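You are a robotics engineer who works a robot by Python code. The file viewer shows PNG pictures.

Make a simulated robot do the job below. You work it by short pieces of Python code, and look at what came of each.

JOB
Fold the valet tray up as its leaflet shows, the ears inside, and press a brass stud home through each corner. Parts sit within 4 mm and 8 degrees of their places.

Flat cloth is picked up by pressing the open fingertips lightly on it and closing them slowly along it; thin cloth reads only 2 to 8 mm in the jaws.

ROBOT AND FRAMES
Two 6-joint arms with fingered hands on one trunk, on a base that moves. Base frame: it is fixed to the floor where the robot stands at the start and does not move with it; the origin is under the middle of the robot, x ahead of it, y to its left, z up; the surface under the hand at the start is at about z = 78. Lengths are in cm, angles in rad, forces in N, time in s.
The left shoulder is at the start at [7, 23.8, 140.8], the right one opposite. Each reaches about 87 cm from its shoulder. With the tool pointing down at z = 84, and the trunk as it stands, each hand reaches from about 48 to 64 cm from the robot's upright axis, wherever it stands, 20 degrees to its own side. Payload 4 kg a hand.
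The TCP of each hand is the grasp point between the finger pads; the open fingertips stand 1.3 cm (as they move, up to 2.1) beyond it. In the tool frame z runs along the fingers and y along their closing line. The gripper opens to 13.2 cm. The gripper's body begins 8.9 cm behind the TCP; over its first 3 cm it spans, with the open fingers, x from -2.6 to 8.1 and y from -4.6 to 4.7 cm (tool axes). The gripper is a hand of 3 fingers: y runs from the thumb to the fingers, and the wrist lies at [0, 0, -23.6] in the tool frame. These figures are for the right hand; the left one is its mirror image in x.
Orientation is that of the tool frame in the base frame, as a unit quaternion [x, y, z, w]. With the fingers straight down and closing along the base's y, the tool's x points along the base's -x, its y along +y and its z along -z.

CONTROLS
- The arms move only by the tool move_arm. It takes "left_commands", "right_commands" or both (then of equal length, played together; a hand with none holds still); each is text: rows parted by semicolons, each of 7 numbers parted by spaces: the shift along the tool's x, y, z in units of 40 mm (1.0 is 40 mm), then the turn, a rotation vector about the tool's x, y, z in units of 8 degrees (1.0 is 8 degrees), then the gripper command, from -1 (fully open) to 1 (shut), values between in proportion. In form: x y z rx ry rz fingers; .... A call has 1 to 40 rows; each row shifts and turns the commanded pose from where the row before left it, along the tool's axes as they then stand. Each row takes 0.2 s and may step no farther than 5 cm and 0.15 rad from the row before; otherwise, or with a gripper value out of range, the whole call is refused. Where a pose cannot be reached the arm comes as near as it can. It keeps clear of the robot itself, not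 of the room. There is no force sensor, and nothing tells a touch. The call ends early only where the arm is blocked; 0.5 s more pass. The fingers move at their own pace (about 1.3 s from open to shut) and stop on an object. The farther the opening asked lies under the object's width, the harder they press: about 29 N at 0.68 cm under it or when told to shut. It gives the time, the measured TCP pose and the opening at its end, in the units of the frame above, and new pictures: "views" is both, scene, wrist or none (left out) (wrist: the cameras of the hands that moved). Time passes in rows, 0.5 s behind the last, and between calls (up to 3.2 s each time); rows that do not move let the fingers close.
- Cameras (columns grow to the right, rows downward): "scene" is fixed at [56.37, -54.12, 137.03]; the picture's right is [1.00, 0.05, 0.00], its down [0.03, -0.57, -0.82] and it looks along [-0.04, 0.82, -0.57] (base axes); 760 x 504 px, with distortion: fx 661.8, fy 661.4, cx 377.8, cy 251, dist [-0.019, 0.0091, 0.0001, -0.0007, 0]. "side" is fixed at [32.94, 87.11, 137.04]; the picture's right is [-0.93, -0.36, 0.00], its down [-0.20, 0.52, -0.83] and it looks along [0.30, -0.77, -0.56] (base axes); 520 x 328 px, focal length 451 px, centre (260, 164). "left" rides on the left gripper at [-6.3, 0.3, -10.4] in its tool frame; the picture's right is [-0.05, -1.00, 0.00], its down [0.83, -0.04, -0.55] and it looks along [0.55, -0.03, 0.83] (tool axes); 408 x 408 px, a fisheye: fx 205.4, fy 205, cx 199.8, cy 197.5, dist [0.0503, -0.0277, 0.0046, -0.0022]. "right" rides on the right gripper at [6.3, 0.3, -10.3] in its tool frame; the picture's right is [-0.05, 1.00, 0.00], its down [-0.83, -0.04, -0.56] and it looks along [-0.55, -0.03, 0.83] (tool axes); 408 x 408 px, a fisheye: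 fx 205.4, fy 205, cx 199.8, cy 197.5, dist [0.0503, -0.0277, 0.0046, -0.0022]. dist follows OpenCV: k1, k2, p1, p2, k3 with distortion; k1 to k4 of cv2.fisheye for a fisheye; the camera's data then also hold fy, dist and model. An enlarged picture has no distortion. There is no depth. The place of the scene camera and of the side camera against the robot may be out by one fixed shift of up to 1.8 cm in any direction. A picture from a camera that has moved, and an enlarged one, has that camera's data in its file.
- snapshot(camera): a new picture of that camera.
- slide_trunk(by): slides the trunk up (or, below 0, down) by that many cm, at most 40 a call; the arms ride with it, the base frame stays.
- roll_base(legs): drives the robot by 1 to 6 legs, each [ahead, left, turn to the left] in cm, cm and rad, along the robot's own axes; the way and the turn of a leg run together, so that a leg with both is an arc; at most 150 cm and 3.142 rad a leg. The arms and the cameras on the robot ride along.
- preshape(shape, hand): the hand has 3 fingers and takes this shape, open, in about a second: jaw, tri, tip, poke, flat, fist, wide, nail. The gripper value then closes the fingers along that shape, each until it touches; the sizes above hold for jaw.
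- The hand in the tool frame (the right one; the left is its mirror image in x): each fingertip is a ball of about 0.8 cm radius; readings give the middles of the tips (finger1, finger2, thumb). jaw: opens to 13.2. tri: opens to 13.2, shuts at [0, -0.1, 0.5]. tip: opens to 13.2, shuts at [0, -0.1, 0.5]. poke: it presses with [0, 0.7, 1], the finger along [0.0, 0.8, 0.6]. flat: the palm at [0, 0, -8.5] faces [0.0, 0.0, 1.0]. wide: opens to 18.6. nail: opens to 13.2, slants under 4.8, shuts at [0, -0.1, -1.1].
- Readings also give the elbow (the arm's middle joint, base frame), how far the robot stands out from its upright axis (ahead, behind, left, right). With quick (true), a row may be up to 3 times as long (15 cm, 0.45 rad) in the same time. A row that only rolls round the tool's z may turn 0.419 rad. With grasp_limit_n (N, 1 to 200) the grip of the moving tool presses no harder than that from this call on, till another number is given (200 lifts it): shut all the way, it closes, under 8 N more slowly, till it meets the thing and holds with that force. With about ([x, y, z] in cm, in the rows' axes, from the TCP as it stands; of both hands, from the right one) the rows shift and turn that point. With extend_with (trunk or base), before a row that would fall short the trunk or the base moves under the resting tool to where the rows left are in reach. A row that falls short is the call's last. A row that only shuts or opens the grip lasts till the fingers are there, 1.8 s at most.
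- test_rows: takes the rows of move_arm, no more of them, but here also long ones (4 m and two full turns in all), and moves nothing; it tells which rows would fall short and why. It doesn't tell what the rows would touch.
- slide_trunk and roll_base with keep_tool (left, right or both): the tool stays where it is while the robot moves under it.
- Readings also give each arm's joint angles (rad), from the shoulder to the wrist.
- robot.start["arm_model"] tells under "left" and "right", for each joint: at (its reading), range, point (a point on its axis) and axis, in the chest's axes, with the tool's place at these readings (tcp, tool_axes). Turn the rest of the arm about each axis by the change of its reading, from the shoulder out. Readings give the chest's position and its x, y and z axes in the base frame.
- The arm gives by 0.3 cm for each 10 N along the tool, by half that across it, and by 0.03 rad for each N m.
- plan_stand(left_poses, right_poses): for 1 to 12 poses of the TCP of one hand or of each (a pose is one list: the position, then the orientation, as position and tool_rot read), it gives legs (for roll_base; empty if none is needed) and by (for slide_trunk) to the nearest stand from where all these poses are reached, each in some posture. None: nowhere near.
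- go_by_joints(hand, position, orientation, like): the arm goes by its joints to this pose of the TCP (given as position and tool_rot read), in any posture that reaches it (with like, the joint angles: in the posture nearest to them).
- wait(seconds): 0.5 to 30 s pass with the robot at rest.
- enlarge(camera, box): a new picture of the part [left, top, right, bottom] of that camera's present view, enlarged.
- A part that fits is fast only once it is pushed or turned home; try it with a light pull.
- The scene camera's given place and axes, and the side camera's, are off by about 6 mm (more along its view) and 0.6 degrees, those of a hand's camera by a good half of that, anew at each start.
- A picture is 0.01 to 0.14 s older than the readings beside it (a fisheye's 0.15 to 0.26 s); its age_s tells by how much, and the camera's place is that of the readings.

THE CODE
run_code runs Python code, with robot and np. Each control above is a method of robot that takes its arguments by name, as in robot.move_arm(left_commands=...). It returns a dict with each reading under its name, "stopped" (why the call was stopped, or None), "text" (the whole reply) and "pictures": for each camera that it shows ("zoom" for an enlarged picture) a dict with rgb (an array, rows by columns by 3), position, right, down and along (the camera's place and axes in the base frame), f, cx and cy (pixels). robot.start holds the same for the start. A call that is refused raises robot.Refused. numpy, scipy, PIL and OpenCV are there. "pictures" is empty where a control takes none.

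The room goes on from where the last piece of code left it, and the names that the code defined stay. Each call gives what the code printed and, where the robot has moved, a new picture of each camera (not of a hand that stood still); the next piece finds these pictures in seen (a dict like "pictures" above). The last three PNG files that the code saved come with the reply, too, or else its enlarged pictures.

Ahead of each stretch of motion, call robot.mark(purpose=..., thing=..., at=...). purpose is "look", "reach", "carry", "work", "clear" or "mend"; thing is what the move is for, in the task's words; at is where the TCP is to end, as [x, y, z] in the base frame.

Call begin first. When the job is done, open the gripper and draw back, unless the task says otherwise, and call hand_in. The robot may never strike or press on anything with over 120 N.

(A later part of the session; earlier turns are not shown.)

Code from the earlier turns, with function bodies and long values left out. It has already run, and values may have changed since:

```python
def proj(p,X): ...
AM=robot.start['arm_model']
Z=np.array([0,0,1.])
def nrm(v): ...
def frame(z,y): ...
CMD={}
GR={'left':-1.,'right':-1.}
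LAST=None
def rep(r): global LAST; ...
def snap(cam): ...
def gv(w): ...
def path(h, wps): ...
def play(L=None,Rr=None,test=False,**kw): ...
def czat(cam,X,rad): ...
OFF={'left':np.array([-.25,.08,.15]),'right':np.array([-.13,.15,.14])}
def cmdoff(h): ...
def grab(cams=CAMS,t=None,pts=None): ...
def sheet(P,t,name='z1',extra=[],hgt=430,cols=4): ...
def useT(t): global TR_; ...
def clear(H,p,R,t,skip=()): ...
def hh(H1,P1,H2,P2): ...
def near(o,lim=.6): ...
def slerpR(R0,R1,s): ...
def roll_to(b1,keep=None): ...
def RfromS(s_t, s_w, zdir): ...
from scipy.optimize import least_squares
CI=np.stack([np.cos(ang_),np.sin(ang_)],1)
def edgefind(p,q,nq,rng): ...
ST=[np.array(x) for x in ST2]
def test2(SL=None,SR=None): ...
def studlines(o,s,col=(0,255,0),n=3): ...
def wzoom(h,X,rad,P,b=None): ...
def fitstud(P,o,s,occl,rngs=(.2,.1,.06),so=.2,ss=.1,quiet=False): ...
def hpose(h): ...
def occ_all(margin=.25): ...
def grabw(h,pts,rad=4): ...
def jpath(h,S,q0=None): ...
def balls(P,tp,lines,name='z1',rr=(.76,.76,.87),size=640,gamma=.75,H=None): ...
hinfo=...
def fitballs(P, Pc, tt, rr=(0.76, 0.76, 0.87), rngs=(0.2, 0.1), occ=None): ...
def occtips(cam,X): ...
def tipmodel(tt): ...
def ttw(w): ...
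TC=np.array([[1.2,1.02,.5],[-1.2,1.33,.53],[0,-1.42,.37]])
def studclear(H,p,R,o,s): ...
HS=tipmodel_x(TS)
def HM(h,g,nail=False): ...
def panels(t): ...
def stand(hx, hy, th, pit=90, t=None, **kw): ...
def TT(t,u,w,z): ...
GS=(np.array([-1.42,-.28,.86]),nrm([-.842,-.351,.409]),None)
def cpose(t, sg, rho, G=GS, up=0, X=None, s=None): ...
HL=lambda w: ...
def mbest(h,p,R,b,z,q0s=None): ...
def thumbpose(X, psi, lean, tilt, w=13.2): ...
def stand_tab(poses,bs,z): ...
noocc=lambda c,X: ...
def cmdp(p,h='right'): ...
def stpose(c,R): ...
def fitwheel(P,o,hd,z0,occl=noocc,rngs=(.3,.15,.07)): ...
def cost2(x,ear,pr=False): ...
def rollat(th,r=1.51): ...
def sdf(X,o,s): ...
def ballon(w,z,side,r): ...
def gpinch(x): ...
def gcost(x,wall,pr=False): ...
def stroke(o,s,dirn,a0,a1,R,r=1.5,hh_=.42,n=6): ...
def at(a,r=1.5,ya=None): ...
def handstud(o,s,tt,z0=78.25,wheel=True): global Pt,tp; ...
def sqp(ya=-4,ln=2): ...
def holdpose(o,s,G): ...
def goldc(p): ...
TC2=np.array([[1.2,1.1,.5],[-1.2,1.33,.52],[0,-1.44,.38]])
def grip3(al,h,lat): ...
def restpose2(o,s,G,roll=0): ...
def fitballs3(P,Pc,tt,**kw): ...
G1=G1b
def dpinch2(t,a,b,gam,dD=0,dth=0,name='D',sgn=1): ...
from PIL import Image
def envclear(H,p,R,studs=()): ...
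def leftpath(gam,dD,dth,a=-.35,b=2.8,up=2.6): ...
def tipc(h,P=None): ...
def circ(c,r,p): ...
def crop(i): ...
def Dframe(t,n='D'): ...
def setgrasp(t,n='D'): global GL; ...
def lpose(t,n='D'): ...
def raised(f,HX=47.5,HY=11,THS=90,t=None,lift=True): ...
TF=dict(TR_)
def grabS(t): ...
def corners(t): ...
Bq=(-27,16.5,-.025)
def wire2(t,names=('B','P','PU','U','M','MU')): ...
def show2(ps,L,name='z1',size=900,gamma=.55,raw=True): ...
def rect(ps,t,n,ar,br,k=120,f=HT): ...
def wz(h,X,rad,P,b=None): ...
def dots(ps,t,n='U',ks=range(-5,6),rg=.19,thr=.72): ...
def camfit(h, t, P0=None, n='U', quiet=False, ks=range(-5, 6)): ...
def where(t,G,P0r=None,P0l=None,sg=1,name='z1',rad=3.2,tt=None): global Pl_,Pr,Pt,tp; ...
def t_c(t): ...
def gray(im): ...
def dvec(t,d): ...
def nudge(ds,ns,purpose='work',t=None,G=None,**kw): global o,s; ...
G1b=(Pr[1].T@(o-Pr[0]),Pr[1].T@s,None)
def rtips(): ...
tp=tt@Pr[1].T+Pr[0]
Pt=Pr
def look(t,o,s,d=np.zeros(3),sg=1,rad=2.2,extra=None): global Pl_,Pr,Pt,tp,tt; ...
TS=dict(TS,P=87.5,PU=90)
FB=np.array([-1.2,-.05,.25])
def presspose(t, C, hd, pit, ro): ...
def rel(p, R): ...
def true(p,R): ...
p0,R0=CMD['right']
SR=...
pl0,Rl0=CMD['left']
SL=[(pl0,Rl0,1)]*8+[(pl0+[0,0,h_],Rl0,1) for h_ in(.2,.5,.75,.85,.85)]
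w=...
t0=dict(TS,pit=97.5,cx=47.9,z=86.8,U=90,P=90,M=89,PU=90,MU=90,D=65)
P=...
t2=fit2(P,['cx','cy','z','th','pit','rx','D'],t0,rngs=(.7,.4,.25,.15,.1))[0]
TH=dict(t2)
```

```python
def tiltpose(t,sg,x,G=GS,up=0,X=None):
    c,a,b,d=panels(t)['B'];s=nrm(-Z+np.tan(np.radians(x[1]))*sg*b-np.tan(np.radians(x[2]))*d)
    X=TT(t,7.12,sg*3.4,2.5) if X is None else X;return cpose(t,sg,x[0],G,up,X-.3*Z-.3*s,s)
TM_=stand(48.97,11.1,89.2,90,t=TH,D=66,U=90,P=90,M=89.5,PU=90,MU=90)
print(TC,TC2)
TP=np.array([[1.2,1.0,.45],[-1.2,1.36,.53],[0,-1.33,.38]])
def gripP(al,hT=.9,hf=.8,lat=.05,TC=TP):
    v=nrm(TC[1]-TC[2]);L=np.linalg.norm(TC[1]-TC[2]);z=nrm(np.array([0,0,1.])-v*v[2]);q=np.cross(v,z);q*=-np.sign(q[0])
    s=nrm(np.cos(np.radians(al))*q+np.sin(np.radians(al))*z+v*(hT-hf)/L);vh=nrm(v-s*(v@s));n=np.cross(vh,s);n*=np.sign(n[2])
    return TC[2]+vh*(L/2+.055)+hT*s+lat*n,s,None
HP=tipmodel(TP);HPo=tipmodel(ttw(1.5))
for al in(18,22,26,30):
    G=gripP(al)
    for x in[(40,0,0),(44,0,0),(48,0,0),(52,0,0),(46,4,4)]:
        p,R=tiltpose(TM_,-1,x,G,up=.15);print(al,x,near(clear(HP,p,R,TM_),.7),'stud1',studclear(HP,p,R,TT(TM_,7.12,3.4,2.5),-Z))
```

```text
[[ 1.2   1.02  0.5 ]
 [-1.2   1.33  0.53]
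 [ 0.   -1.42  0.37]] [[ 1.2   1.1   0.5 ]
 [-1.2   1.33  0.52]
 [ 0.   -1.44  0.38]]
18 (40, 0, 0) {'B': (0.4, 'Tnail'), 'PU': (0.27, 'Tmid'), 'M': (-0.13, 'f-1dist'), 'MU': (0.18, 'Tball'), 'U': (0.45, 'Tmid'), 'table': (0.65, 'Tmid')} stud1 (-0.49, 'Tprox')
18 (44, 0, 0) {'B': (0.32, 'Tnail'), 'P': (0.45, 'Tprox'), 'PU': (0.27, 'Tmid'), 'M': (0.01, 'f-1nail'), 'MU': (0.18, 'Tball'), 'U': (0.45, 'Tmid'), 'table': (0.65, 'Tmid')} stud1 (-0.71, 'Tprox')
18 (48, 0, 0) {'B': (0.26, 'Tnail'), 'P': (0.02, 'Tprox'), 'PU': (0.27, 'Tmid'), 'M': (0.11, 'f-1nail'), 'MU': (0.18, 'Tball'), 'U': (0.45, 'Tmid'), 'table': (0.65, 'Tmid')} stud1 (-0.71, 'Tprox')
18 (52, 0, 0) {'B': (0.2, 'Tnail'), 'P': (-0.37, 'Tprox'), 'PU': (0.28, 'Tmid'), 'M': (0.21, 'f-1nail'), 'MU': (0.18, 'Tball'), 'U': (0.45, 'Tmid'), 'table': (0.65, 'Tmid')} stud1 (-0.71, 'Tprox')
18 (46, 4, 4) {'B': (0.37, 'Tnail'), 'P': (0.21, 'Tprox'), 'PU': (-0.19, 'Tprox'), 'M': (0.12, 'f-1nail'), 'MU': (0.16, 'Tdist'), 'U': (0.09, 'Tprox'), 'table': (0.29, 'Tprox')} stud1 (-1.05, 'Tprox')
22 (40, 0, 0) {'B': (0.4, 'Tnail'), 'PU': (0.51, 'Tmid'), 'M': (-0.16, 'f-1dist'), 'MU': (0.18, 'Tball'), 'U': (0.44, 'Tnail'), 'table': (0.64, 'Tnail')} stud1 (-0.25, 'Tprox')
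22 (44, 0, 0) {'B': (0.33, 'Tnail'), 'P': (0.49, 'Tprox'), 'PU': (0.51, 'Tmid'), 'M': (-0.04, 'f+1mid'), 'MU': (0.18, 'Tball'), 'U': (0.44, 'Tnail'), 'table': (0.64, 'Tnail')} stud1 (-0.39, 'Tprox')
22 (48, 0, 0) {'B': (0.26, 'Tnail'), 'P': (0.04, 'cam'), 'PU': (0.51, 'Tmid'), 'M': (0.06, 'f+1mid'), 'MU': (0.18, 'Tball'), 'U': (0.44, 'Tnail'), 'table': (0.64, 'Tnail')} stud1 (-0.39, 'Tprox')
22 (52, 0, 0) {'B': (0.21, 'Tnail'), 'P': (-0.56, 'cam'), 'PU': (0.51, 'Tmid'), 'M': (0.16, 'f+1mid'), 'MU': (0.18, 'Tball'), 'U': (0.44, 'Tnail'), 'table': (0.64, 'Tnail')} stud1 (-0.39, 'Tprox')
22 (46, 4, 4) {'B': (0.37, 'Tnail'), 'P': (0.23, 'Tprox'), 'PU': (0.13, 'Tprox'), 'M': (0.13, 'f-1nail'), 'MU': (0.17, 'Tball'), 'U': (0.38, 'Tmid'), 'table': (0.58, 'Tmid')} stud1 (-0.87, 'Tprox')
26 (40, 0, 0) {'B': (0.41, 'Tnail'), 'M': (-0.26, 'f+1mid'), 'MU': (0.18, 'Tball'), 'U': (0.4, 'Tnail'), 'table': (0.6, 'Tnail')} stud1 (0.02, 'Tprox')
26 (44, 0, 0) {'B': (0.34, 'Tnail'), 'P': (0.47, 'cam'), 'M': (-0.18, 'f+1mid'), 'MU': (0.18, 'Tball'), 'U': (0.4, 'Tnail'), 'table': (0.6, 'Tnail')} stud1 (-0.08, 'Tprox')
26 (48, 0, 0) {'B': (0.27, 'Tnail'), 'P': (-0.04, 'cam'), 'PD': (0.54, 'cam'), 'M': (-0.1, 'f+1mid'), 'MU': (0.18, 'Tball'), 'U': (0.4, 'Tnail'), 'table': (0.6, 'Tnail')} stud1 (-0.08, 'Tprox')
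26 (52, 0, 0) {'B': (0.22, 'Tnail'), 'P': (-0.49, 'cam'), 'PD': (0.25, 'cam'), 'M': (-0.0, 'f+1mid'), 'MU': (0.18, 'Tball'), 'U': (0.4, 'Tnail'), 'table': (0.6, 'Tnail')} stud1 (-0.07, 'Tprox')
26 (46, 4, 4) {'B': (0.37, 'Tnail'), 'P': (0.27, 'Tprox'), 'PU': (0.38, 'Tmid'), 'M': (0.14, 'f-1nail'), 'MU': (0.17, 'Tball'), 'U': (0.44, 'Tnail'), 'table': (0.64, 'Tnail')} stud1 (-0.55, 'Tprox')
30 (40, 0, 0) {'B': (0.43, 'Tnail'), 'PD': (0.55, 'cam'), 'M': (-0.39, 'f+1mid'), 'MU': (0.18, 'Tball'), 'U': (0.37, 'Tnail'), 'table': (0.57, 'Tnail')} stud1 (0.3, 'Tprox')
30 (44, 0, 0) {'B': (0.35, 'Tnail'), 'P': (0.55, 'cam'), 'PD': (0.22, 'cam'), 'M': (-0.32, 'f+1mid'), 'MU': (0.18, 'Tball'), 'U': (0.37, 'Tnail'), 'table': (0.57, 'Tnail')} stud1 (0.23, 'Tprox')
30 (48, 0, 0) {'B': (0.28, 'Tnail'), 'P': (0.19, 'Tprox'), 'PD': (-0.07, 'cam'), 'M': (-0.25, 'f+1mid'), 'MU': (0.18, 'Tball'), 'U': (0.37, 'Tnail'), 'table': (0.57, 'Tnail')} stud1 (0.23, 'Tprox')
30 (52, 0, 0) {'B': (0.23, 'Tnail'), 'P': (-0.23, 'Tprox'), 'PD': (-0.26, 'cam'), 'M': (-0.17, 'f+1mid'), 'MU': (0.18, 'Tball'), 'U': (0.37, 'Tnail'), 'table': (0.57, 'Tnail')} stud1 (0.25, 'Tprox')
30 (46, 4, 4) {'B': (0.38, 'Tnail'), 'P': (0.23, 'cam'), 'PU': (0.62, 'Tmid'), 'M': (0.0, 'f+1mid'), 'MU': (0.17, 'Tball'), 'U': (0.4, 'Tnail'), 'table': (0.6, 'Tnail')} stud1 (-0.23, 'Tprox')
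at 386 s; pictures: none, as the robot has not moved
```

```python
MX=np.diag([-1.,1,1])
def mirH(H): return (H[0]@MX,H[1],H[2])
def mirG(G): return (MX@G[0],MX@G[1],None)
def pickG(o,hd,G): a=np.radians(hd);R=RfromS(G[1],-Z,[np.cos(a),np.sin(a),0]);return o-R@G[0],R
HPl=mirH(HP);HPlo=mirH(tipmodel(ttw(1.9)))
for al in(18,22,26):
    G=mirG(gripP(al))
    for x in[(40,0,0),(43,0,0),(46,0,0)]:
        p,R=tiltpose(TM_,-1,x,G,up=.15);print(al,x,near(clear(HPl,p,R,TM_),.7),'stud1',studclear(HPl,p,R,TT(TM_,7.12,3.4,2.5),-Z))
G=mirG(gripP(22))
for j in(1,2,3):
    for hd in(-75,-60,-45,-30,-15,0):
        p,R=pickG(ST[j],hd,G);print(j,hd,near(envclear(HPlo,p+[0,0,.25],R,[k for k in(1,2,3) if k!=j]),1.0),near(envclear(HPl,p,R,[]),.3))
```

```text
18 (40, 0, 0) {'B': (0.38, 'f-1mid'), 'M': (-0.07, 'Tnail'), 'MU': (0.18, 'Tball'), 'U': (0.46, 'Tball'), 'table': (0.65, 'Tmid')} stud1 (1.54, 'f-1mid')
18 (43, 0, 0) {'B': (0.22, 'f-1mid'), 'M': (-0.07, 'Tnail'), 'MU': (0.18, 'Tball'), 'U': (0.46, 'Tball'), 'table': (0.65, 'Tmid')} stud1 (1.56, 'f-1mid')
18 (46, 0, 0) {'B': (0.07, 'f-1mid'), 'P': (0.61, 'f-1prox'), 'M': (-0.05, 'Tnail'), 'MU': (0.18, 'Tball'), 'U': (0.46, 'Tball'), 'table': (0.65, 'Tmid')} stud1 (1.61, 'f-1mid')
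22 (40, 0, 0) {'B': (0.32, 'f-1mid'), 'M': (-0.07, 'Tnail'), 'MU': (0.16, 'Tnail'), 'U': (0.44, 'Tnail'), 'table': (0.64, 'Tnail')} stud1 (1.8, 'f-1mid')
22 (43, 0, 0) {'B': (0.17, 'f-1mid'), 'M': (-0.07, 'Tnail'), 'MU': (0.16, 'Tnail'), 'U': (0.44, 'Tnail'), 'table': (0.64, 'Tnail')} stud1 (1.83, 'f-1mid')
22 (46, 0, 0) {'B': (0.02, 'f-1mid'), 'P': (0.65, 'f-1prox'), 'M': (-0.04, 'Tnail'), 'MU': (0.16, 'Tnail'), 'U': (0.44, 'Tnail'), 'table': (0.64, 'Tnail')} stud1 (1.89, 'f-1mid')
26 (40, 0, 0) {'B': (0.26, 'f-1mid'), 'M': (-0.07, 'Tnail'), 'MU': (0.12, 'Tnail'), 'U': (0.4, 'Tnail'), 'table': (0.6, 'Tnail')} stud1 (2.06, 'f-1mid')
26 (43, 0, 0) {'B': (0.11, 'f-1mid'), 'M': (-0.07, 'Tnail'), 'MU': (0.12, 'Tnail'), 'U': (0.4, 'Tnail'), 'table': (0.6, 'Tnail')} stud1 (2.1, 'f-1mid')
26 (46, 0, 0) {'B': (-0.03, 'f-1mid'), 'M': (-0.03, 'Tnail'), 'MU': (0.12, 'Tnail'), 'U': (0.4, 'Tnail'), 'table': (0.6, 'Tnail')} stud1 (2.17, 'f-1mid')
1 -75 {'cap': (0.26, 'Tprox'), 'tower': (0.45, 'wrist'), 'rack': (0.18, 'Tball')} {'cap': (0.28, 'Tprox'), 'rack': (0.03, 'Tball')}
1 -60 {'cap': (0.07, 'Tprox'), 'rack': (0.12, 'Tball')} {'cap': (-0.0, 'Tprox'), 'rack': (0.01, 'Tnail')}
1 -45 {'cap': (0.75, 'Tprox'), 'stud2': (0.98, 'f-1dist'), 'rack': (0.04, 'Tnail')} {'rack': (0.01, 'Tnail')}
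1 -30 {'stud2': (0.47, 'f-1dist'), 'rack': (0.04, 'Tnail')} {'rack': (0.01, 'Tnail')}
1 -15 {'stud2': (0.26, 'f-1dist'), 'rack': (0.04, 'Tnail')} {'rack': (0.01, 'Tnail')}
1 0 {'stud2': (0.26, 'f-1dist'), 'rack': (0.04, 'Tnail')} {'rack': (0.01, 'Tnail')}
2 -75 {'tower': (-3.17, 'wrist'), 'rack': (0.18, 'Tball')} {'tower': (-3.23, 'wrist'), 'rack': (0.03, 'Tball')}
2 -60 {'rack': (0.12, 'Tball')} {'rack': (0.01, 'Tnail')}
2 -45 {'cap': (0.04, 'Tprox'), 'stud3': (0.98, 'f-1dist'), 'rack': (0.04, 'Tnail')} {'cap': (-0.07, 'Tprox'), 'rack': (0.01, 'Tnail')}
2 -30 {'cap': (0.01, 'Tprox'), 'stud1': (0.79, 'Tnail'), 'stud3': (0.47, 'f-1dist'), 'rack': (0.04, 'Tnail')} {'cap': (-0.19, 'Tprox'), 'rack': (0.01, 'Tnail')}
2 -15 {'cap': (0.59, 'Tprox'), 'stud1': (0.39, 'Tnail'), 'stud3': (0.25, 'f-1dist'), 'rack': (0.04, 'Tnail')} {'rack': (0.01, 'Tnail')}
2 0 {'stud1': (0.06, 'Tnail'), 'stud3': (0.26, 'f-1dist'), 'rack': (0.04, 'Tnail')} {'rack': (0.01, 'Tnail')}
3 -75 {'tower': (-5.25, 'wrist'), 'rack': (0.17, 'Tball')} {'tower': (-5.5, 'wrist'), 'rack': (0.02, 'Tball')}
3 -60 {'wash': (0.78, 'Tprox'), 'tower': (-0.1, 'wrist'), 'rack': (0.11, 'Tball')} {'tower': (-0.13, 'wrist'), 'rack': (0.0, 'Tnail')}
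3 -45 {'wash': (0.74, 'Tmid'), 'rack': (0.03, 'Tnail')} {'rack': (0.0, 'Tnail')}
3 -30 {'stud2': (0.78, 'Tnail'), 'rack': (0.03, 'Tnail')} {'rack': (0.0, 'Tnail')}
3 -15 {'cap': (0.46, 'Tprox'), 'stud2': (0.39, 'Tnail'), 'rack': (0.03, 'Tnail')} {'rack': (0.0, 'Tnail')}
3 0 {'cap': (0.46, 'Tprox'), 'stud2': (0.05, 'Tnail'), 'rack': (0.03, 'Tnail')} {'rack': (0.0, 'Tnail')}
at 386 s; pictures: none, as the robot has not moved
```

```python
GPl=mirG(gripP(20,.9,.8,.15));XM=(41,2,0)
pM,RM=tiltpose(TM_,-1,XM,GPl,up=.15);print(pM,near(clear(HPl,pM,RM,TM_),.7))
pK,RK=pickG(ST[3],-42,GPl)
def presspose(t,C,hd,pit,ro,h='right'):
    sg=1 if h=='right' else -1;hd,pit,ro=np.radians([hd*sg,pit,ro]);z=np.array([np.cos(hd)*np.cos(pit),np.sin(hd)*np.cos(pit),-np.sin(pit)]);y0=np.array([np.sin(hd),-np.cos(hd),0]);x0=np.cross(y0,z)
    y=y0*np.cos(ro)+x0*np.sin(ro);R=np.stack([np.cross(y,z),y,z],1)
    if h=='left': R=np.diag([1,-1.,1])@R@MX
    return C-R@(FB if h=='right' else MX@FB),R
pQ,RQ=presspose(TM_,TT(TM_,5.36,-3.4,2.5),-43,18,9,'left')
def observer(X,az,el,dist,h='right'):
    v=np.array([np.cos(np.radians(az))*np.cos(np.radians(el)),np.sin(np.radians(az))*np.cos(np.radians(el)),-np.sin(np.radians(el))]);cam=X-dist*v
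    R=presspose(None,np.zeros(3),az,el-33,0,h)[1];return cam-R@np.array([6.3 if h=='right' else -6.3,.3,-10.3]),R
pO,RO=observer(TT(TM_,6.5,-3.4,2.5),42,54,31);print(pO)
# left pinch on the left wall of the standing tray, and the flat pose after the turn
pP,RP=presspose(None,np.zeros(3),-8,0,0,'left');pP=TT(TM_,0,5.5,2.4)
pV=np.array([42,6.,80.5]);RV=frame(-Z,[0,1.,0]);print(RP.round(2),RV.round(2))
pF2,RF2=dpinch2(dict(TF,cx=42,cy=11.5,th=88,D=90),-.35,2.8,57,6,7)
ql=LAST['left_joint angles'];qr=LAST['right_joint angles']
qa=[.3,0,0,1.3,-1.1,-.9,.1]
for nm,(p,R) in dict(pick=(pK,RK),ins=(pM,RM),press=(pQ,RQ),side=(pP,RP),flat=(pV,RV),far=(pF2,RF2)).items(): print(nm,p.round(1),[mbest('left',p,R,b,124.8) for b in[(-3,8,-.2)]])
print(mbest('right',pO,RO,(-3,8,-.2),124.8),AM['left']['range'])
```

```text
[45.93259103  7.8376849  80.19703057] {'B': (0.37, 'f-1mid'), 'M': (-0.02, 'Tnail'), 'MU': (0.15, 'f-1ball'), 'U': (0.43, 'f-1ball'), 'table': (0.63, 'f-1ball')}
[38.14911522  0.68929242 94.65678026]
[[ 0.    0.14  0.99]
 [ 0.    0.99 -0.14]
 [-1.    0.    0.  ]] [[-1.  0. -0.]
 [ 0.  1. -0.]
 [ 0.  0. -1.]]
pick [65.6 14.3 80.9] [(0.35, array([ 0.18,  0.18,  0.  ,  1.31,  1.24, -0.63, -0.03]))]
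ins [45.9  7.8 80.2] [(0.08, array([-0.39, -0.09,  0.  ,  1.85,  1.05, -0.59, -0.07]))]
press [46.4  7.5 81.5] [(0.08, array([-0.38, -0.09,  0.  ,  1.87,  1.04, -0.62,  0.18]))]
side [46.6 16.6 85.6] [(-0.08, array([-0.54, -0.26,  0.  ,  1.85,  2.86, -0.26, -1.52]))]
flat [42.   6.  80.5] [(-0.54, array([ 0.2 , -0.4 ,  0.  ,  1.68,  2.84,  1.94, -1.38]))]
far [49.4 11.3 81.2] [(0.43, array([ 0.07,  0.26,  0.  ,  1.59,  1.21, -1.32,  0.15]))]
(-0.37, array([-0.37, -0.4 ,  0.  ,  2.26,  0.75, -1.37,  0.4 ])) [[-1.15192, 2.96706], [-0.40143, 2.56563], [0.0, 0.0], [0.03491, 2.51327], [-2.86234, 2.86234], [-2.00713, 2.00713], [-3.00197, 3.00197]]
at 386 s; pictures: none, as the robot has not moved
```

```python
def camat(cam,az,pit,ro,h='right'):
    R=presspose(None,np.zeros(3),az,pit,ro,h)[1];return np.array(cam)-R@np.array([6.3 if h=='right' else -6.3,.3,-10.3]),R
Xs=TT(TM_,6.5,-3.4,2.5)
def spinch(t,a,gam,h='left',b=2.6):
    # pinch on the side wall P, a along it (toward U), tool leaning toward U by gam; thumb inside
    o,e1,e2,nn=panels(t)['P'];z=-e2*np.cos(np.radians(gam))+e1*np.sin(np.radians(gam));return o+a*e1+b*e2-.4*z,frame(z,-nn)
pP,RP=spinch(TM_,-1,45)
qi=[-.39,-.09,0,1.85,1.05,-.59,-.07]
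obs=[camat((33,-7,101),az,20,ro) for az,ro in((50,0),(65,0),(65,-25))]
for p,R in obs: v=R.T@(Xs-p-R@[6.3,.3,-10.3]);print(p.round(1),(p-23.6*R[:,2]).round(1),'ray in tool',nrm(v).round(2))
poses=[('left',pK,RK,qi),('left',pM,RM,qi),('left',pP,RP,qi)]+[('right',p,R,[-.37,-.2,0,2.2,.75,-1.37,.4]) for p,R in obs]
stand_tab(poses,[(-3,8,-.2),(-6,6,-.1),(-6,4,0),(-10,5,0),(-10,7,-.1),(-12,4,0),(-12,8,-.1),(-14,7,-.1)],124.8)
```

```text
[37.6 -1.  91.6] [ 23.4 -18.   99.6] ray in tool [-0.46  0.03  0.89]
[35.9 -0.1 91.6] [ 26.5 -20.2  99.6] ray in tool [-0.47  0.2   0.86]
[33.6  1.3 92.2] [ 24.3 -18.8 100.3] ray in tool [-0.34  0.38  0.86]
(-3, 8, -0.2) [0.35, 0.08, -0.42, -0.05, 0.06, -0.01]
(-6, 6, -0.1) [0.28, 0.07, -0.38, -0.0, 0.11, 0.04]
(-6, 4, 0) [0.24, 0.03, -0.44, 0.04, 0.18, 0.1]
(-10, 5, 0) [0.17, 0.02, -0.4, 0.12, 0.23, 0.16]
(-10, 7, -0.1) [0.31, 0.06, -0.33, 0.05, 0.15, 0.09]
(-12, 4, 0) [-0.2, 0.05, -0.29, 0.07, 0.18, 0.11]
(-12, 8, -0.1) [0.22, 0.05, -0.32, 0.1, 0.18, 0.13]
(-14, 7, -0.1) [-0.17, 0.09, -0.21, 0.06, 0.14, 0.09]
at 386 s; pictures: none, as the robot has not moved
```

```python
BL=(-7,7,-.13)
OFF['left']=np.array([-.2,-.12,.1]);setgrasp(TH)
p0,R0=CMD['left'];tz=dict(TM_,z=TM_['z']+.1);p1,R1=lpose(tz);o_,e1,e2,nn=panels(tz)['D']
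p2=p1+2.9*e2+[0,0,.1];p3=p2-5*R1[:,2]+[-1.5,1.5,2.]
SL1=path('left',[(2,p0+[.2,0,-.3],None,1),(5,cmdp(p1,'left'),R1,1),(1,None,None,1)])
print(p1,p2,p3)
pO,RO=obs[1]
SR=path('right',[(3,cmdp([35.5,5.5,85.5]),None,1),(5,cmdp(pO),RO,.2),(4,None,None,-1)])
for p,R,g in SR:
    H=HM('right',g);print(near(clear(H,p+OFF['right'],R,TM_),2.5),hh(HL(1.7),(p1,R1),H,(p+OFF['right'],R)))
print([m for m,q in jpath('right',SR)])
for s_ in np.linspace(0,1,5): print(near(clear(HL(1.7),p1+(p2-p1)*s_,R1,tz),.6))
print([m for m,q in jpath('left',SL1+[(cmdp(p,'left'),R1,1) for p in(p2,p3)])])
stand_tab([('left',p3,R1,ql),('right',pO,RO,qr)],[tuple((np.array(Bq)+(np.array(BL)-Bq)*s_).round(2)) for s_ in np.linspace(0,1,5)],124.8)
```

```text
[46.30235305 11.06372859 94.2347171 ] [43.65332946 11.10071834 95.51425337] [39.53970211 16.84885844 97.86390711]
{} (7.58, 'Tprox', 'f+1nail')
{} (8.49, 'Tprox', 'f+1nail')
{} (9.22, 'Tprox', 'f+1nail')
{} (9.73, 'Tmid', 'f+1nail')
{} (10.27, 'Tnail', 'f+1nail')
{} (10.71, 'Tnail', 'f+1nail')
{} (11.11, 'Tnail', 'f+1nail')
{} (11.12, 'Tnail', 'f+1nail')
{} (11.09, 'Tnail', 'f+1nail')
{} (11.16, 'Tnail', 'f+1nail')
{} (11.26, 'Tnail', 'f+1ball')
{} (11.39, 'Tnail', 'f+1ball')
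[0.14, 0.17, 0.21, 0.27, 0.33, 0.39, 0.43, 0.46, 0.46, 0.46, 0.46, 0.46]
{'MD': (0.29, 'Tnail'), 'D': (0.56, 'f-1ball')}
{'MD': (0.16, 'Tnail')}
{'MD': (0.54, 'Tnail')}
{}
{}
[0.1, 0.11, 0.11, 0.11, 0.12, 0.12, 0.12, 0.12, 0.09, 0.14]
(np.float64(-27.0), np.float64(16.5), np.float64(-0.02)) [0.14, 0.46]
(np.float64(-22.0), np.float64(14.12), np.float64(-0.05)) [0.23, 0.39]
(np.float64(-17.0), np.float64(11.75), np.float64(-0.08)) [0.37, 0.31]
(np.float64(-12.0), np.float64(9.38), np.float64(-0.1)) [0.49, 0.23]
(np.float64(-7.0), np.float64(7.0), np.float64(-0.13)) [0.35, 0.11]
at 386 s; pictures: none, as the robot has not moved
```

```python
if test2(SL1,SR):
    robot.mark(purpose='carry',thing='valet tray, set back on its end wall',at=[float(v) for v in p1])
    play(SL1,SR);print(cmdoff('left'),cmdoff('right'))
    OCC=occ_all();t0=dict(tz)
    P=grab(('scene','side'),t0,[TT(t0,5,0,2),TT(t0,-5,0,2)])+grabw('left',[TT(t0,7,b,2) for b in(4,-4)],3.5)
    t2=fit2(P,['cx','cy','z','th','pit','rx','D'],t0,rngs=(.5,.25,.15,.1))[0]
    sheet(P,t2,cols=3,hgt=480);corners(t2)
```

```text
t 391.0 stopped None base [-26.84, 16.28, -0.022] chest [-27.04, 16.11, 124.81]
left [46.18 11.02 94.13] err [-0.32 -0.16 -0.  ] rot [ 0.2  0.4 -0.1] w 0.55 [[-1.2, 0.66, 0.35], [1.26, 0.65, 0.36], [0.01, -0.7, 0.21]] [0.698, -0.129, 0.0, 0.763, 1.459, -0.901, -1.326]
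right [ 3.601e+01 -8.000e-02  9.154e+01] err [ 0.36 -0.49  0.34] rot [0.5 0.2 0.3] w 13.19 [[1.17, 7.48, 0.52], [-1.2, 7.39, 0.53], [0.03, -7.61, 0.5]] [0.452, 0.26, 0.0, 1.244, 1.412, -1.318, 0.246]
(array([-0.24, -0.12,  0.1 ]), array([-0.08, -0.04, -0.11])) (array([ 0.39, -0.59,  0.28]), array([-0.02,  0.12,  0.05]))
{'cx': 48.8, 'cy': 11.31, 'z': 85.77, 'th': 89.58, 'pit': 89.16, 'rx': -0.06, 'D': 68.35} {'M': 236, 'MD': 16, 'U': 114, 'D': 75, 'P': 137, 'PU': 30, 'PD': 9, 'MU': 76} med res mm 0.15 {'left': [0.15, 0.17, -0.12], 'scene': [0.03, -0.12, 0.04], 'side': [0.06, -0.05, 0.14]}
U corners (outer face) [array([48.73, 16.8 , 78.17]), array([44.53, 16.83, 78.23]), array([48.65,  5.8 , 78.18]), array([44.45,  5.83, 78.24])]
at 391 s; pictures: scene, right, left, side, z1.png
```

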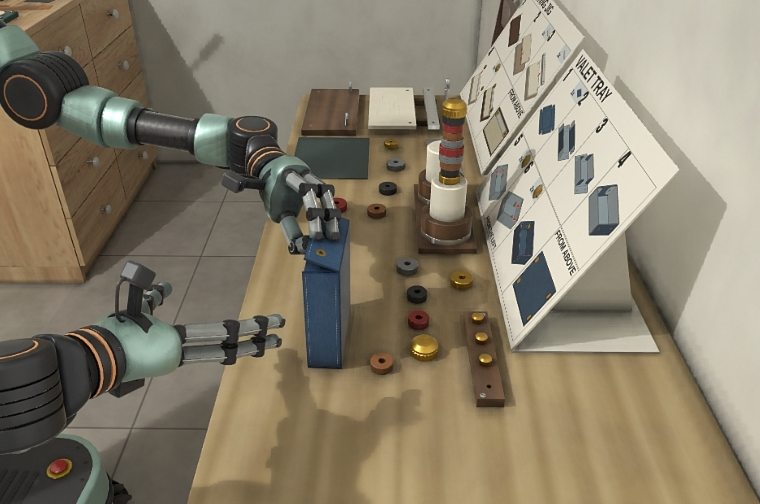

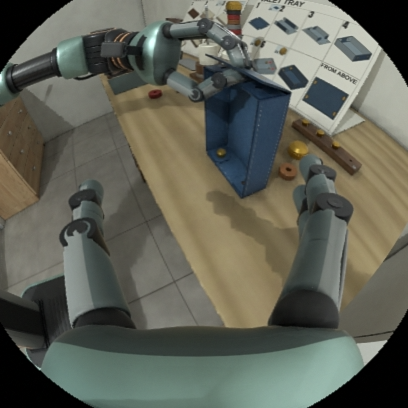

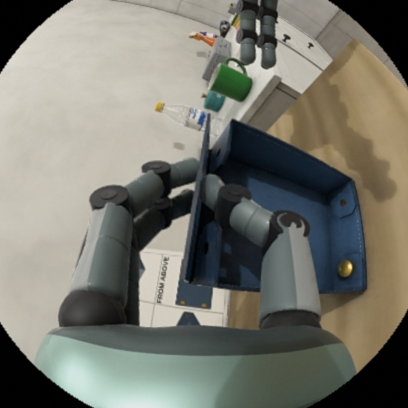

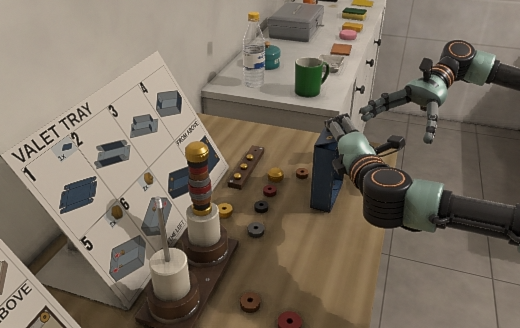

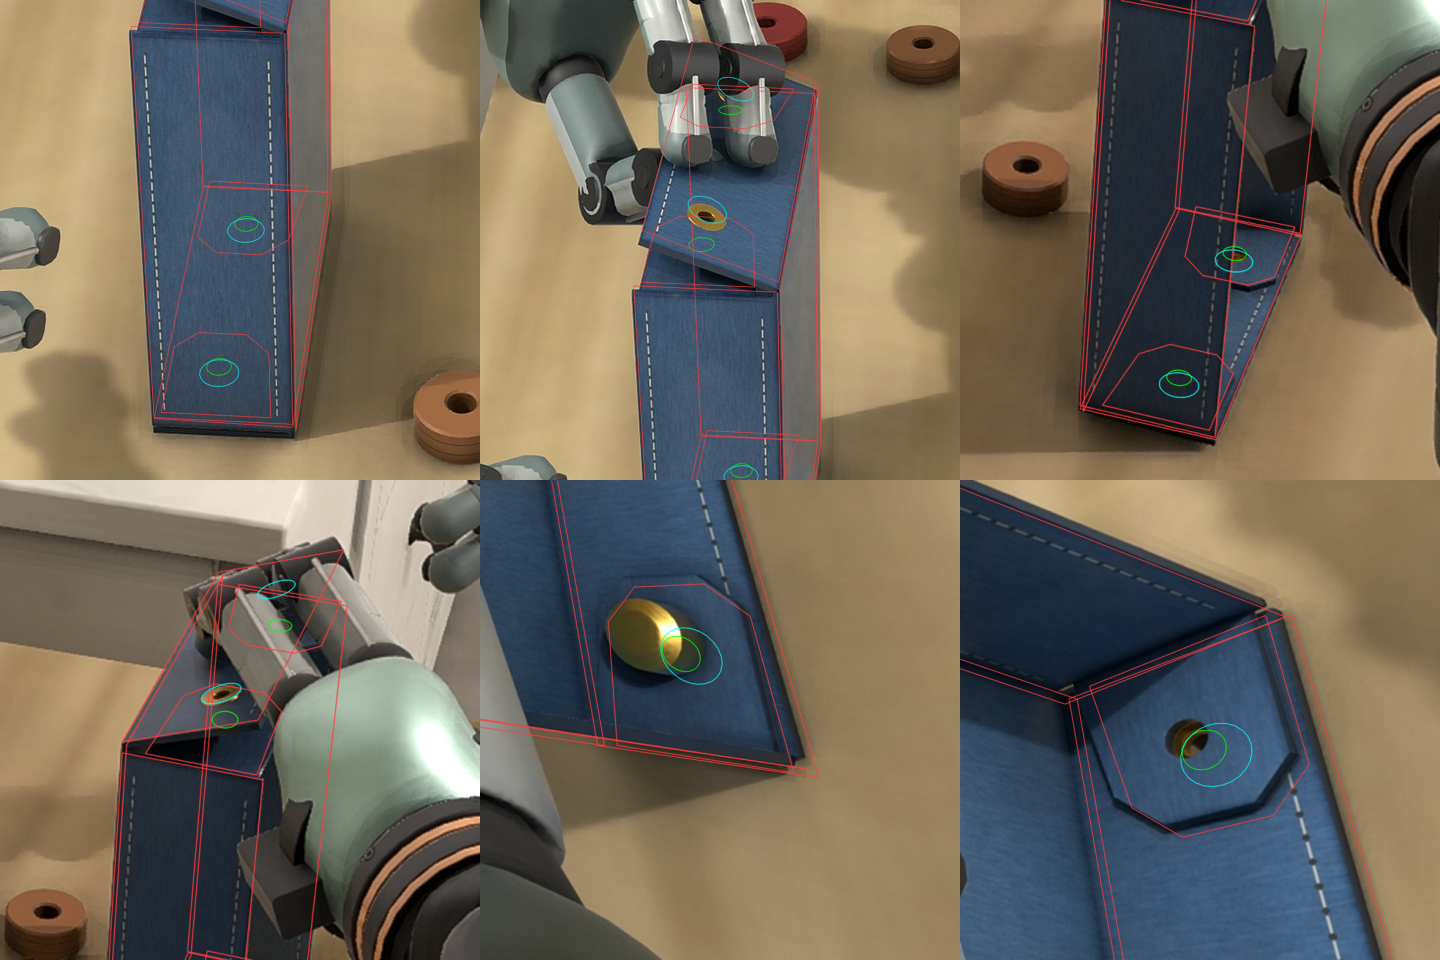

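```python
TS=dict(t2);useT(TS);p0,R0=CMD['left'];o_,e1,e2,nn=panels(TS)['D']
q2=p0+2.9*e2+.45*e1+[0,0,.1];q3=cmdp(p3,'left')
SL=path('left',[(3,p0+.1*e1,None,gv(1.5)),(1,None,None,gv(1.5)),(4,q2,None,gv(1.5)),(4,q3,None,gv(3))])
w=9
for p,R,g in SL[3:]:
    c=clear(HL((1-g)*6.6),p+OFF['left'],R,TS);w=min(w,*[v[0] for v in c.values()]);print(near(c,.5),end=' ')
if w>.1 and test2(SL):
    robot.mark(purpose='clear',thing='valet tray',at=[float(v) for v in p3])
    play(SL,None)
```

```text
{'MD': (0.19, 'Tnail'), 'D': (0.49, 'Tball')} {'MD': (0.12, 'Tnail'), 'D': (0.49, 'Tball')} {'MD': (0.26, 'Tnail'), 'D': (0.47, 'Tball')} {'D': (0.46, 'Tball')} {} {} {} {} {} t 394.3 stopped None base [-26.84, 16.28, -0.022] chest [-27.14, 16.3, 124.78]
left [39.43 16.78 97.85] err [-0.31 -0.19  0.09] rot [0.3 0.6 0.1] w 2.93 [[-1.17, 2.27, 0.44], [1.13, 2.3, 0.65], [-0.02, -2.44, 0.41]] [0.4, -0.044, 0.0, 1.372, 1.309, -1.019, -0.96]
right [36.01 -0.14 91.49] err [ 0.36 -0.55  0.29] rot [0.3 0.1 0.1] w 13.19 [[1.17, 7.48, 0.52], [-1.2, 7.39, 0.53], [0.03, -7.61, 0.5]] [0.454, 0.26, 0.0, 1.241, 1.412, -1.318, 0.244]
at 394 s; pictures: scene, left, side
```

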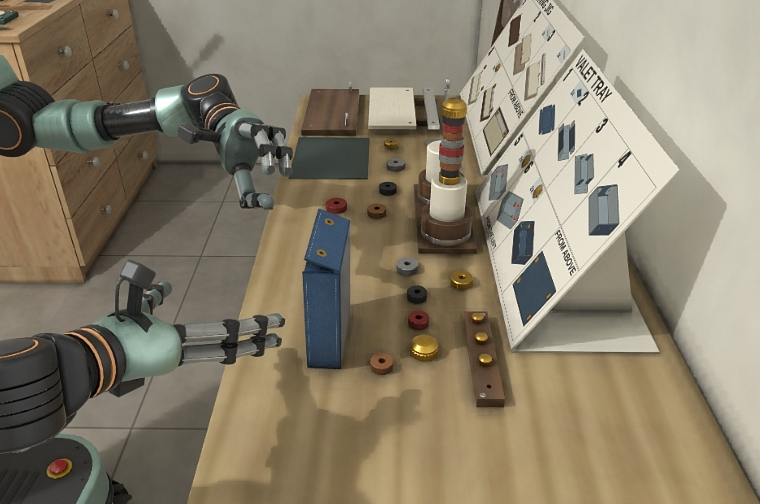

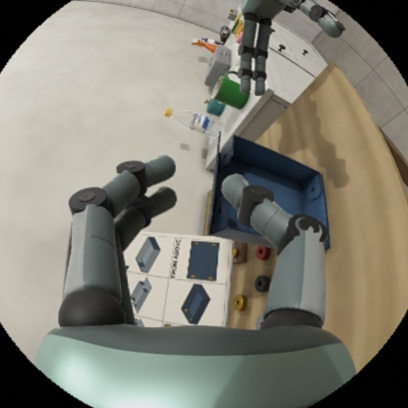

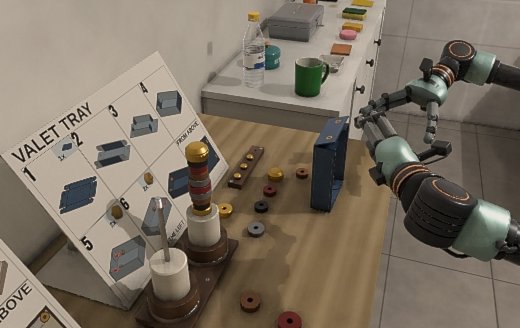

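```python
c=clear(HL(13.2),*hpose('left'),TS);o=hh(HL(13.2),hpose('left'),HM('right',-1),hpose('right'));print(near(c,4),o)
if min(v[0] for v in c.values())>1.5 and o[0]>2:
    robot.mark(purpose='reach',thing='second brass stud',at=[float(v) for v in pK])
    r=robot.preshape(shape='tip',hand='left');rep(r);GR['left']=-1
    r=roll_to(BL,keep='both')
```

```text
{} (12.98, 'Tball', 'Tball')
t 395.2 stopped None base [-26.84, 16.28, -0.022] chest [-27.11, 16.26, 124.78]
left [39.43 16.74 97.83] err [-0.31 -0.23  0.07] rot [ 0.2  0.5 -0. ] w 13.21 [[-1.2, 7.25, 0.58], [1.25, 7.3, 0.54], [0.08, -7.25, 0.54]] [0.4, -0.044, 0.0, 1.37, 1.311, -1.019, -0.963]
right [36.03 -0.16 91.47] err [ 0.38 -0.57  0.27] rot [0.5 0.1 0.3] w 13.19 [[1.17, 7.48, 0.52], [-1.2, 7.39, 0.53], [0.03, -7.61, 0.5]] [0.454, 0.26, 0.0, 1.241, 1.41, -1.318, 0.244]
t 400.3 stopped None base [-7.54, 6.85, -0.133] chest [-7.23, 7.14, 124.82]
left [39.75 16.92 97.87] err [ 0.01 -0.05  0.11] rot [0.1 0.4 0. ] w 13.21 [[-1.29, 7.42, 0.63], [1.16, 7.43, 0.53], [0.06, -7.49, 0.44]] [-0.396, 0.637, 0.0, 2.138, 1.902, -0.576, -0.997]
right [ 3.632e+01 -6.000e-02  9.159e+01] err [ 0.67 -0.47  0.39] rot [0.3 0.2 0.5] w 13.19 [[1.17, 7.48, 0.52], [-1.2, 7.39, 0.53], [0.03, -7.61, 0.5]] [-0.103, -0.054, 0.0, 1.988, 1.1, -1.436, 0.393]
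left [-0.2  -0.12  0.1 ] (array([ 0.13, -0.17,  0.04]), array([-0.1 ,  0.12,  0.06]))
right [ 0.26 -0.46  0.36] (array([ 0.59, -0.59,  0.25]), array([0.09, 0.15, 0.13]))
at 400 s; pictures: scene, left, side
```

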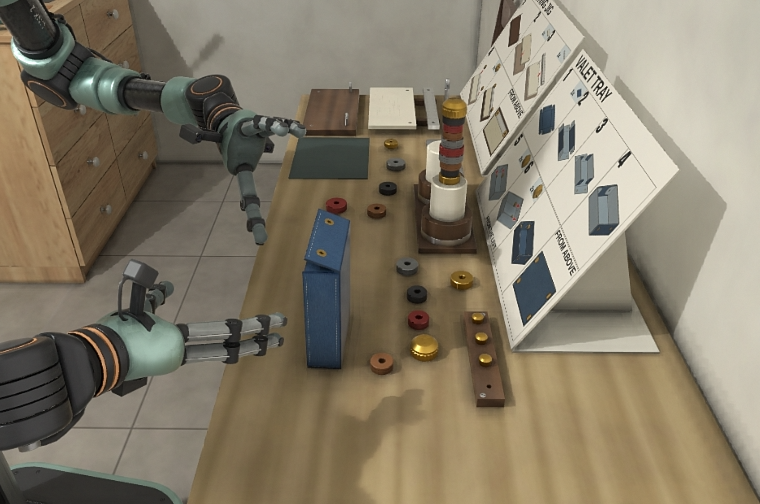

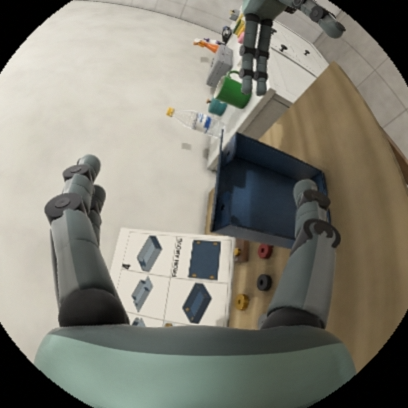

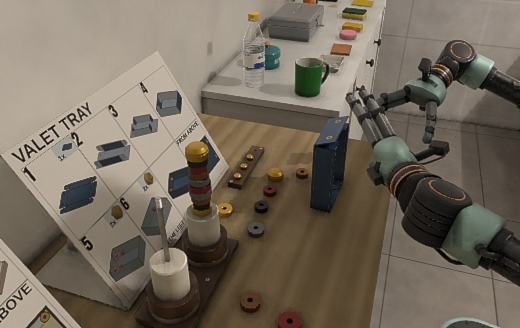

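```python
_HC={}
def HW(h,w):
    k=(h,round(w*10)/10)
    if k not in _HC: H=tipmodel(ttw(k[1]));_HC[k]=H if h=='right' else mirH(H)
    return _HC[k]
def scanh(h,S,t,studs,H=None,lim=1.0,pr=True):
    w=9;oh='right' if h=='left' else 'left'
    for i,(p,R,g) in enumerate(S):
        Hh=H if H is not None else HW(h,(1-g)*6.6);P_=(p+OFF[h],R);c=dict(clear(Hh,*P_,t));c.update(envclear(Hh,*P_,studs));o=hh(Hh,P_,HW(oh,(1-GR[oh])*6.6),hpose(oh));c['hand']=(o[0],o[1])
        w=min(w,*[v[0] for v in c.values()])
        if pr and near(c,lim): print(i,near(c,lim))
    m=[m for m,q in jpath(h,S)];print('least clearance',w,'margin',min(m));return w,min(m)
ph=pK+[0,0,1.6]
SL=path('left',[(5,cmdp([48,26,94],'left'),slerpR(CMD['left'][1],RK,.6),gv(5)),(5,cmdp([60,20,86.3],'left'),RK,gv(2.3)),(4,cmdp(ph,'left'),RK,gv(1.9)),(1,None,None,None)])
w,m=scanh('left',SL,TS,[1,2,3],lim=2.5)
if w>.5 and m>0 and test2(SL):
    robot.mark(purpose='reach',thing='second brass stud',at=[float(v) for v in pK])
    play(SL,None);print(cmdoff('left'))
```

```text
12 {'wash': (2.21, 'Tmid'), 'stud3': (1.36, 'Tball'), 'rack': (1.8, 'Tnail')}
13 {'wash': (1.93, 'Tmid'), 'stud2': (1.73, 'Tnail'), 'stud3': (0.96, 'Tball'), 'rack': (1.4, 'Tnail')}
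14 {'wash': (1.93, 'Tmid'), 'stud2': (1.73, 'Tnail'), 'stud3': (0.96, 'Tball'), 'rack': (1.4, 'Tnail')}
least clearance 0.96 margin 0.3
t 403.4 stopped None base [-7.54, 6.85, -0.133] chest [-7.05, 7.03, 124.8]
left [65.49 14.31 82.37] err [ 0.02 -0.19 -0.11] rot [ 0.1  0.3 -0.2] w 1.96 [[-1.2, 1.67, 0.6], [1.23, 1.76, 0.51], [-0.02, -1.88, 0.41]] [0.38, 0.117, 0.0, 1.101, 1.222, -0.689, -0.093]
right [36.37 -0.21 91.48] err [ 0.72 -0.62  0.28] rot [0.3 0.2 0.5] w 13.19 [[1.17, 7.48, 0.52], [-1.2, 7.39, 0.53], [0.03, -7.61, 0.5]] [-0.105, -0.054, 0.0, 1.99, 1.1, -1.436, 0.394]
(array([ 0.07, -0.09, -0.03]), array([-0.05, -0.1 , -0.09]))
at 403 s; pictures: scene, left, side
```

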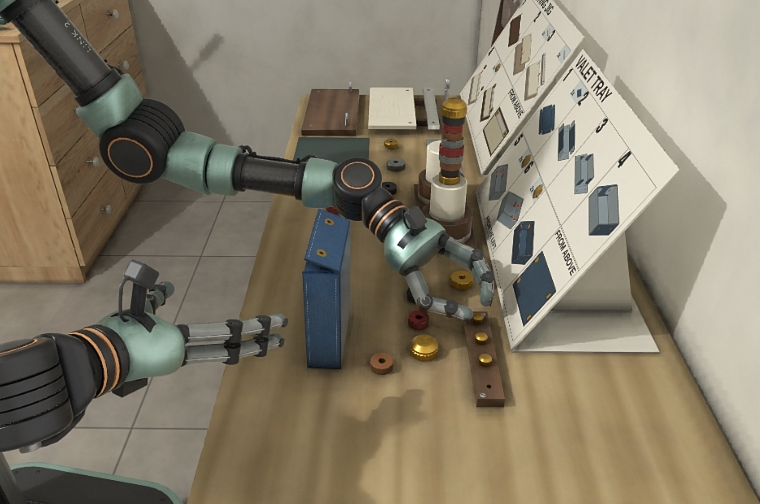

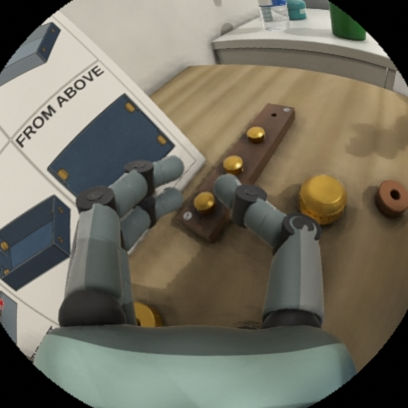

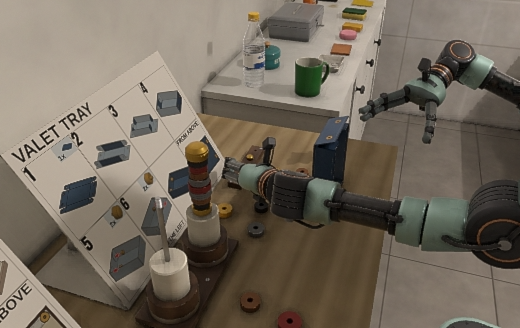

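```python
OFF['left']=np.array([.05,-.12,-.05])
def nomtips(h,w=None):
    # model tips in the order (upper finger, pinching finger, thumb)
    r_=np.array(LAST[h+'_fingertips']);return r_
def sethand(h,P,tt_):
    global Pt,tp;Pt=P;tp=tt_@P[1].T+P[0]
def rackfit(h,js,P0=None,tt_=None):
    P0=P0 or hpose(h);sethand(h,P0,tt_);b=snap(h);A=[];B=[]
    for j in js:
        p=wz(h,ST[j]+.5*Z,1.9,P0,b);c=ST[j]+.5*Z
        o,s=fitstud([p],ST[j],-Z,occtips,rngs=(.3,.15,.08,.05),so=.5,ss=.02,quiet=True);v=nrm(c-p['position']);Pn=np.eye(3)-np.outer(v,v)
        print(j,'stud seen off by',(Pn@(o-ST[j])).round(2),'along',round(float(v@(o-ST[j])),2));A.append(Pn/.02);B.append(Pn@(ST[j]-o)/.02)
    x=np.linalg.lstsq(np.vstack(A+[np.eye(3)/.2]),np.r_[np.concatenate(B),np.zeros(3)],rcond=None)[0];print('hand shift',x.round(2));return (P0[0]+x,P0[1])
ttL=ttw(1.96)@MX;print(ttL,LAST['left_fingertips'])
PL=rackfit('left',[1,2,3],tt_=ttL);sethand('left',PL,ttL)
X=ST[3]+[0,0,1.5];ps=[czat('scene',X,3.6),wz('left',X,3.6,PL),czat('side',X,3.6)]
dx=fitballs(ps[:1],PL,ttL)
balls(ps,tp,sum([studlines(ST[j],-Z,n=4) for j in(1,2,3)],[]),size=640)
```

```text
[[-1.2   1.78  0.5 ]
 [ 1.2   1.78  0.5 ]
 [ 0.   -1.92  0.42]] [[-1.2, 1.67, 0.6], [1.23, 1.76, 0.51], [-0.02, -1.88, 0.41]]
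1 stud seen off by [0.24 0.   0.16] along 0.16
2 stud seen off by [ 0.22 -0.04  0.18] along 0.2
3 stud seen off by [ 0.21 -0.1   0.17] along 0.05
hand shift [-0.33  0.14 -0.01]
hand shift [ 0.12  0.11 -0.1 ] res 0.045 41
at 403 s; pictures: z1.png
```

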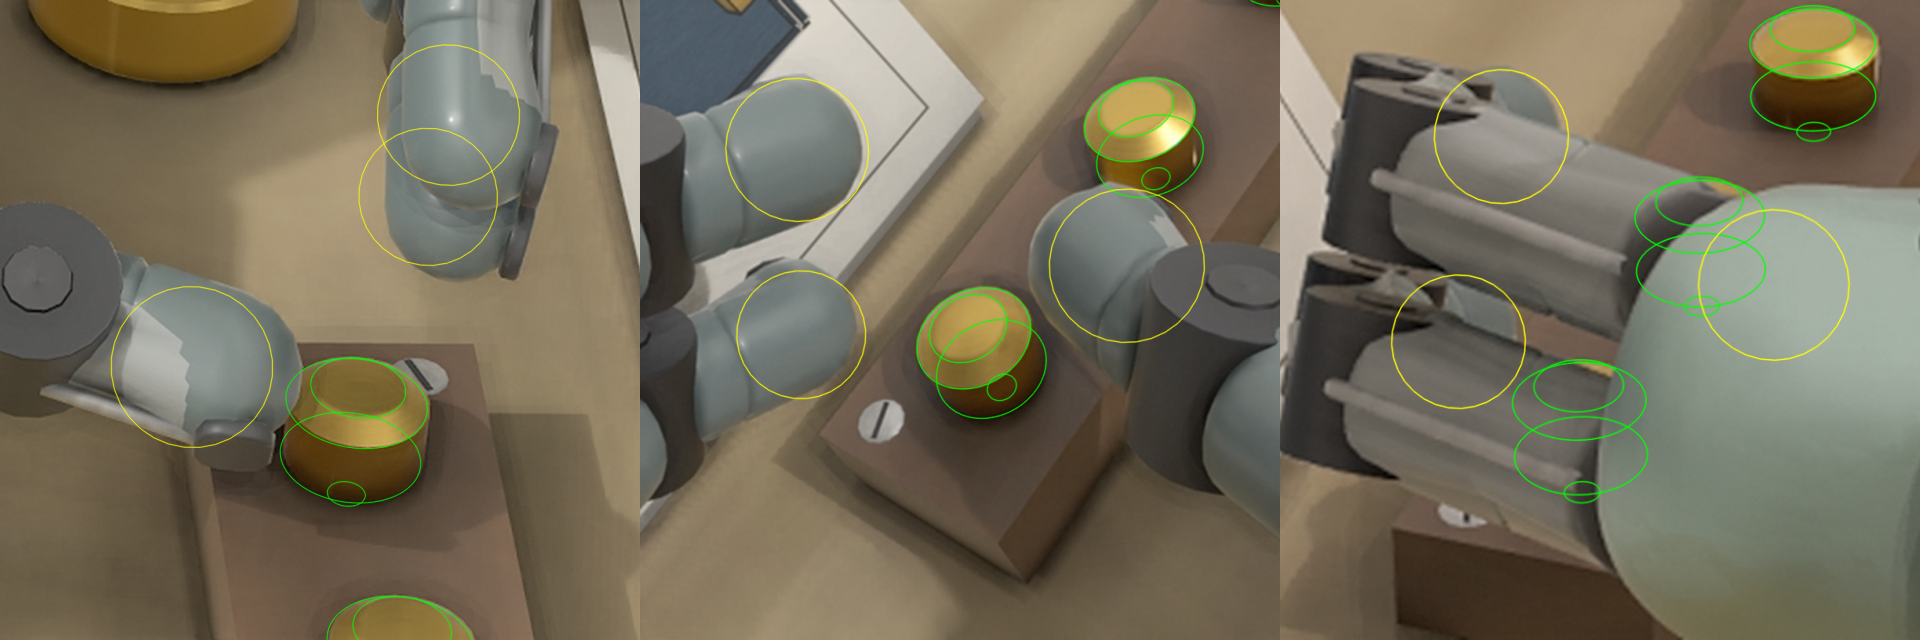

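```python
RB=(.76,.76,.87)
def ballfit(ps,P,tt_,rngs=(.25,.15,.08),sp=.25,quiet=False):
    # each tip's centre from its outline in several pictures; returns world centres
    R=P[1];C=tt_@R.T+P[0];dd=[R@nrm([0,-.83,.55]),R@nrm([0,-.83,.55]),R@nrm([0,.54,.84])];x=np.zeros(12);po=lambda x:C+x[:3]+x[3:].reshape(3,3)
    for p in ps: edgefind(p,np.zeros((1,2)),np.ones((1,2)),2)
    for rng in rngs:
        M=[];Cc=po(x)
        for p in ps:
            for j in range(3):
                c=Cc[j];A=frame(c-p['position'],[.1,.2,1])[:,:2];e=CI@A.T;X=c+RB[j]*e;k=(e@dd[j]>.2)&(e@R[:,2]<.7)
                O=np.vstack([[Cc[i]-a*dd[i] for a in(0,.5,1,1.5,2,2.5)] for i in range(3) if i!=j]);rr=np.concatenate([[RB[i]]+[RB[i]+.1]*5 for i in range(3) if i!=j])
                d=X-p['position'];L=np.linalg.norm(d,axis=1);d/=L[:,None];t_=d@(O-p['position']).T;perp=np.sqrt(np.maximum(((O-p['position'])**2).sum(1)[None]-t_**2,0));k&=~((perp<rr+.12)&(t_<L[:,None]+3)).any(1)
                q=proj(p,X);nq=q-proj(p,c);nq/=np.linalg.norm(nq,axis=1)[:,None];sc=p['f']/((c-p['position'])@p['along'])
                ed,g=edgefind(p,q,nq,rng*sc);k&=g>.04;M.append((p,j,e[k],ed[k],nq[k],sc))
        def f(y): Cc=po(y);return np.r_[np.concatenate([((proj(p,Cc[j]+RB[j]*e)-ed)*nq).sum(1)/sc for p,j,e,ed,nq,sc in M if len(e)])/.05,y[:3]/sp,y[3:]/.06]
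        s_=least_squares(f,x,loss='soft_l1');x=s_.x
    if not quiet: print('balls: shift',x[:3].round(2),'each (tool)',(x[3:].reshape(3,3)@R).round(2).tolist(),'res',(np.median(abs(s_.fun[:-12]))*.05).round(3),[len(m[2]) for m in M])
    return po(x)
d0=np.array([.2,-.09,-.1]);v=nrm(ST[3]-ps[1]['position']);PL2=(PL[0]+v*(v@d0),PL[1])
ps=[czat('scene',X,3.6),wz('left',X,3.6,PL2)]
Cb=ballfit(ps,(PL[0]+d0,PL[1]),ttL)
print('vs nominal',(Cb-(ttL@PL[1].T+hpose('left')[0])).round(2))
balls(ps,Cb,sum([studlines(ST[j],-Z,n=4) for j in(1,2,3)],[]),size=800)
print(hinfo(Cb,ST[3],-Z))
```

```text
balls: shift [ 0.08  0.06 -0.03] each (tool) [[0.02, -0.07, -0.03], [-0.03, -0.02, 0.04], [0.02, 0.1, -0.03]] res 0.008 [0, 18, 13, 31, 31, 30]
vs nominal [[-0.12  0.1  -0.18]
 [-0.03  0.06 -0.13]
 [ 0.    0.2  -0.11]]
('h finger,thumb', array([2.34, 2.07]), 'radial', array([1.83, 1.99]), 'lateral', -0.34, array([-0.7 ,  0.72,  0.  ]))
at 403 s; pictures: z1.png
```

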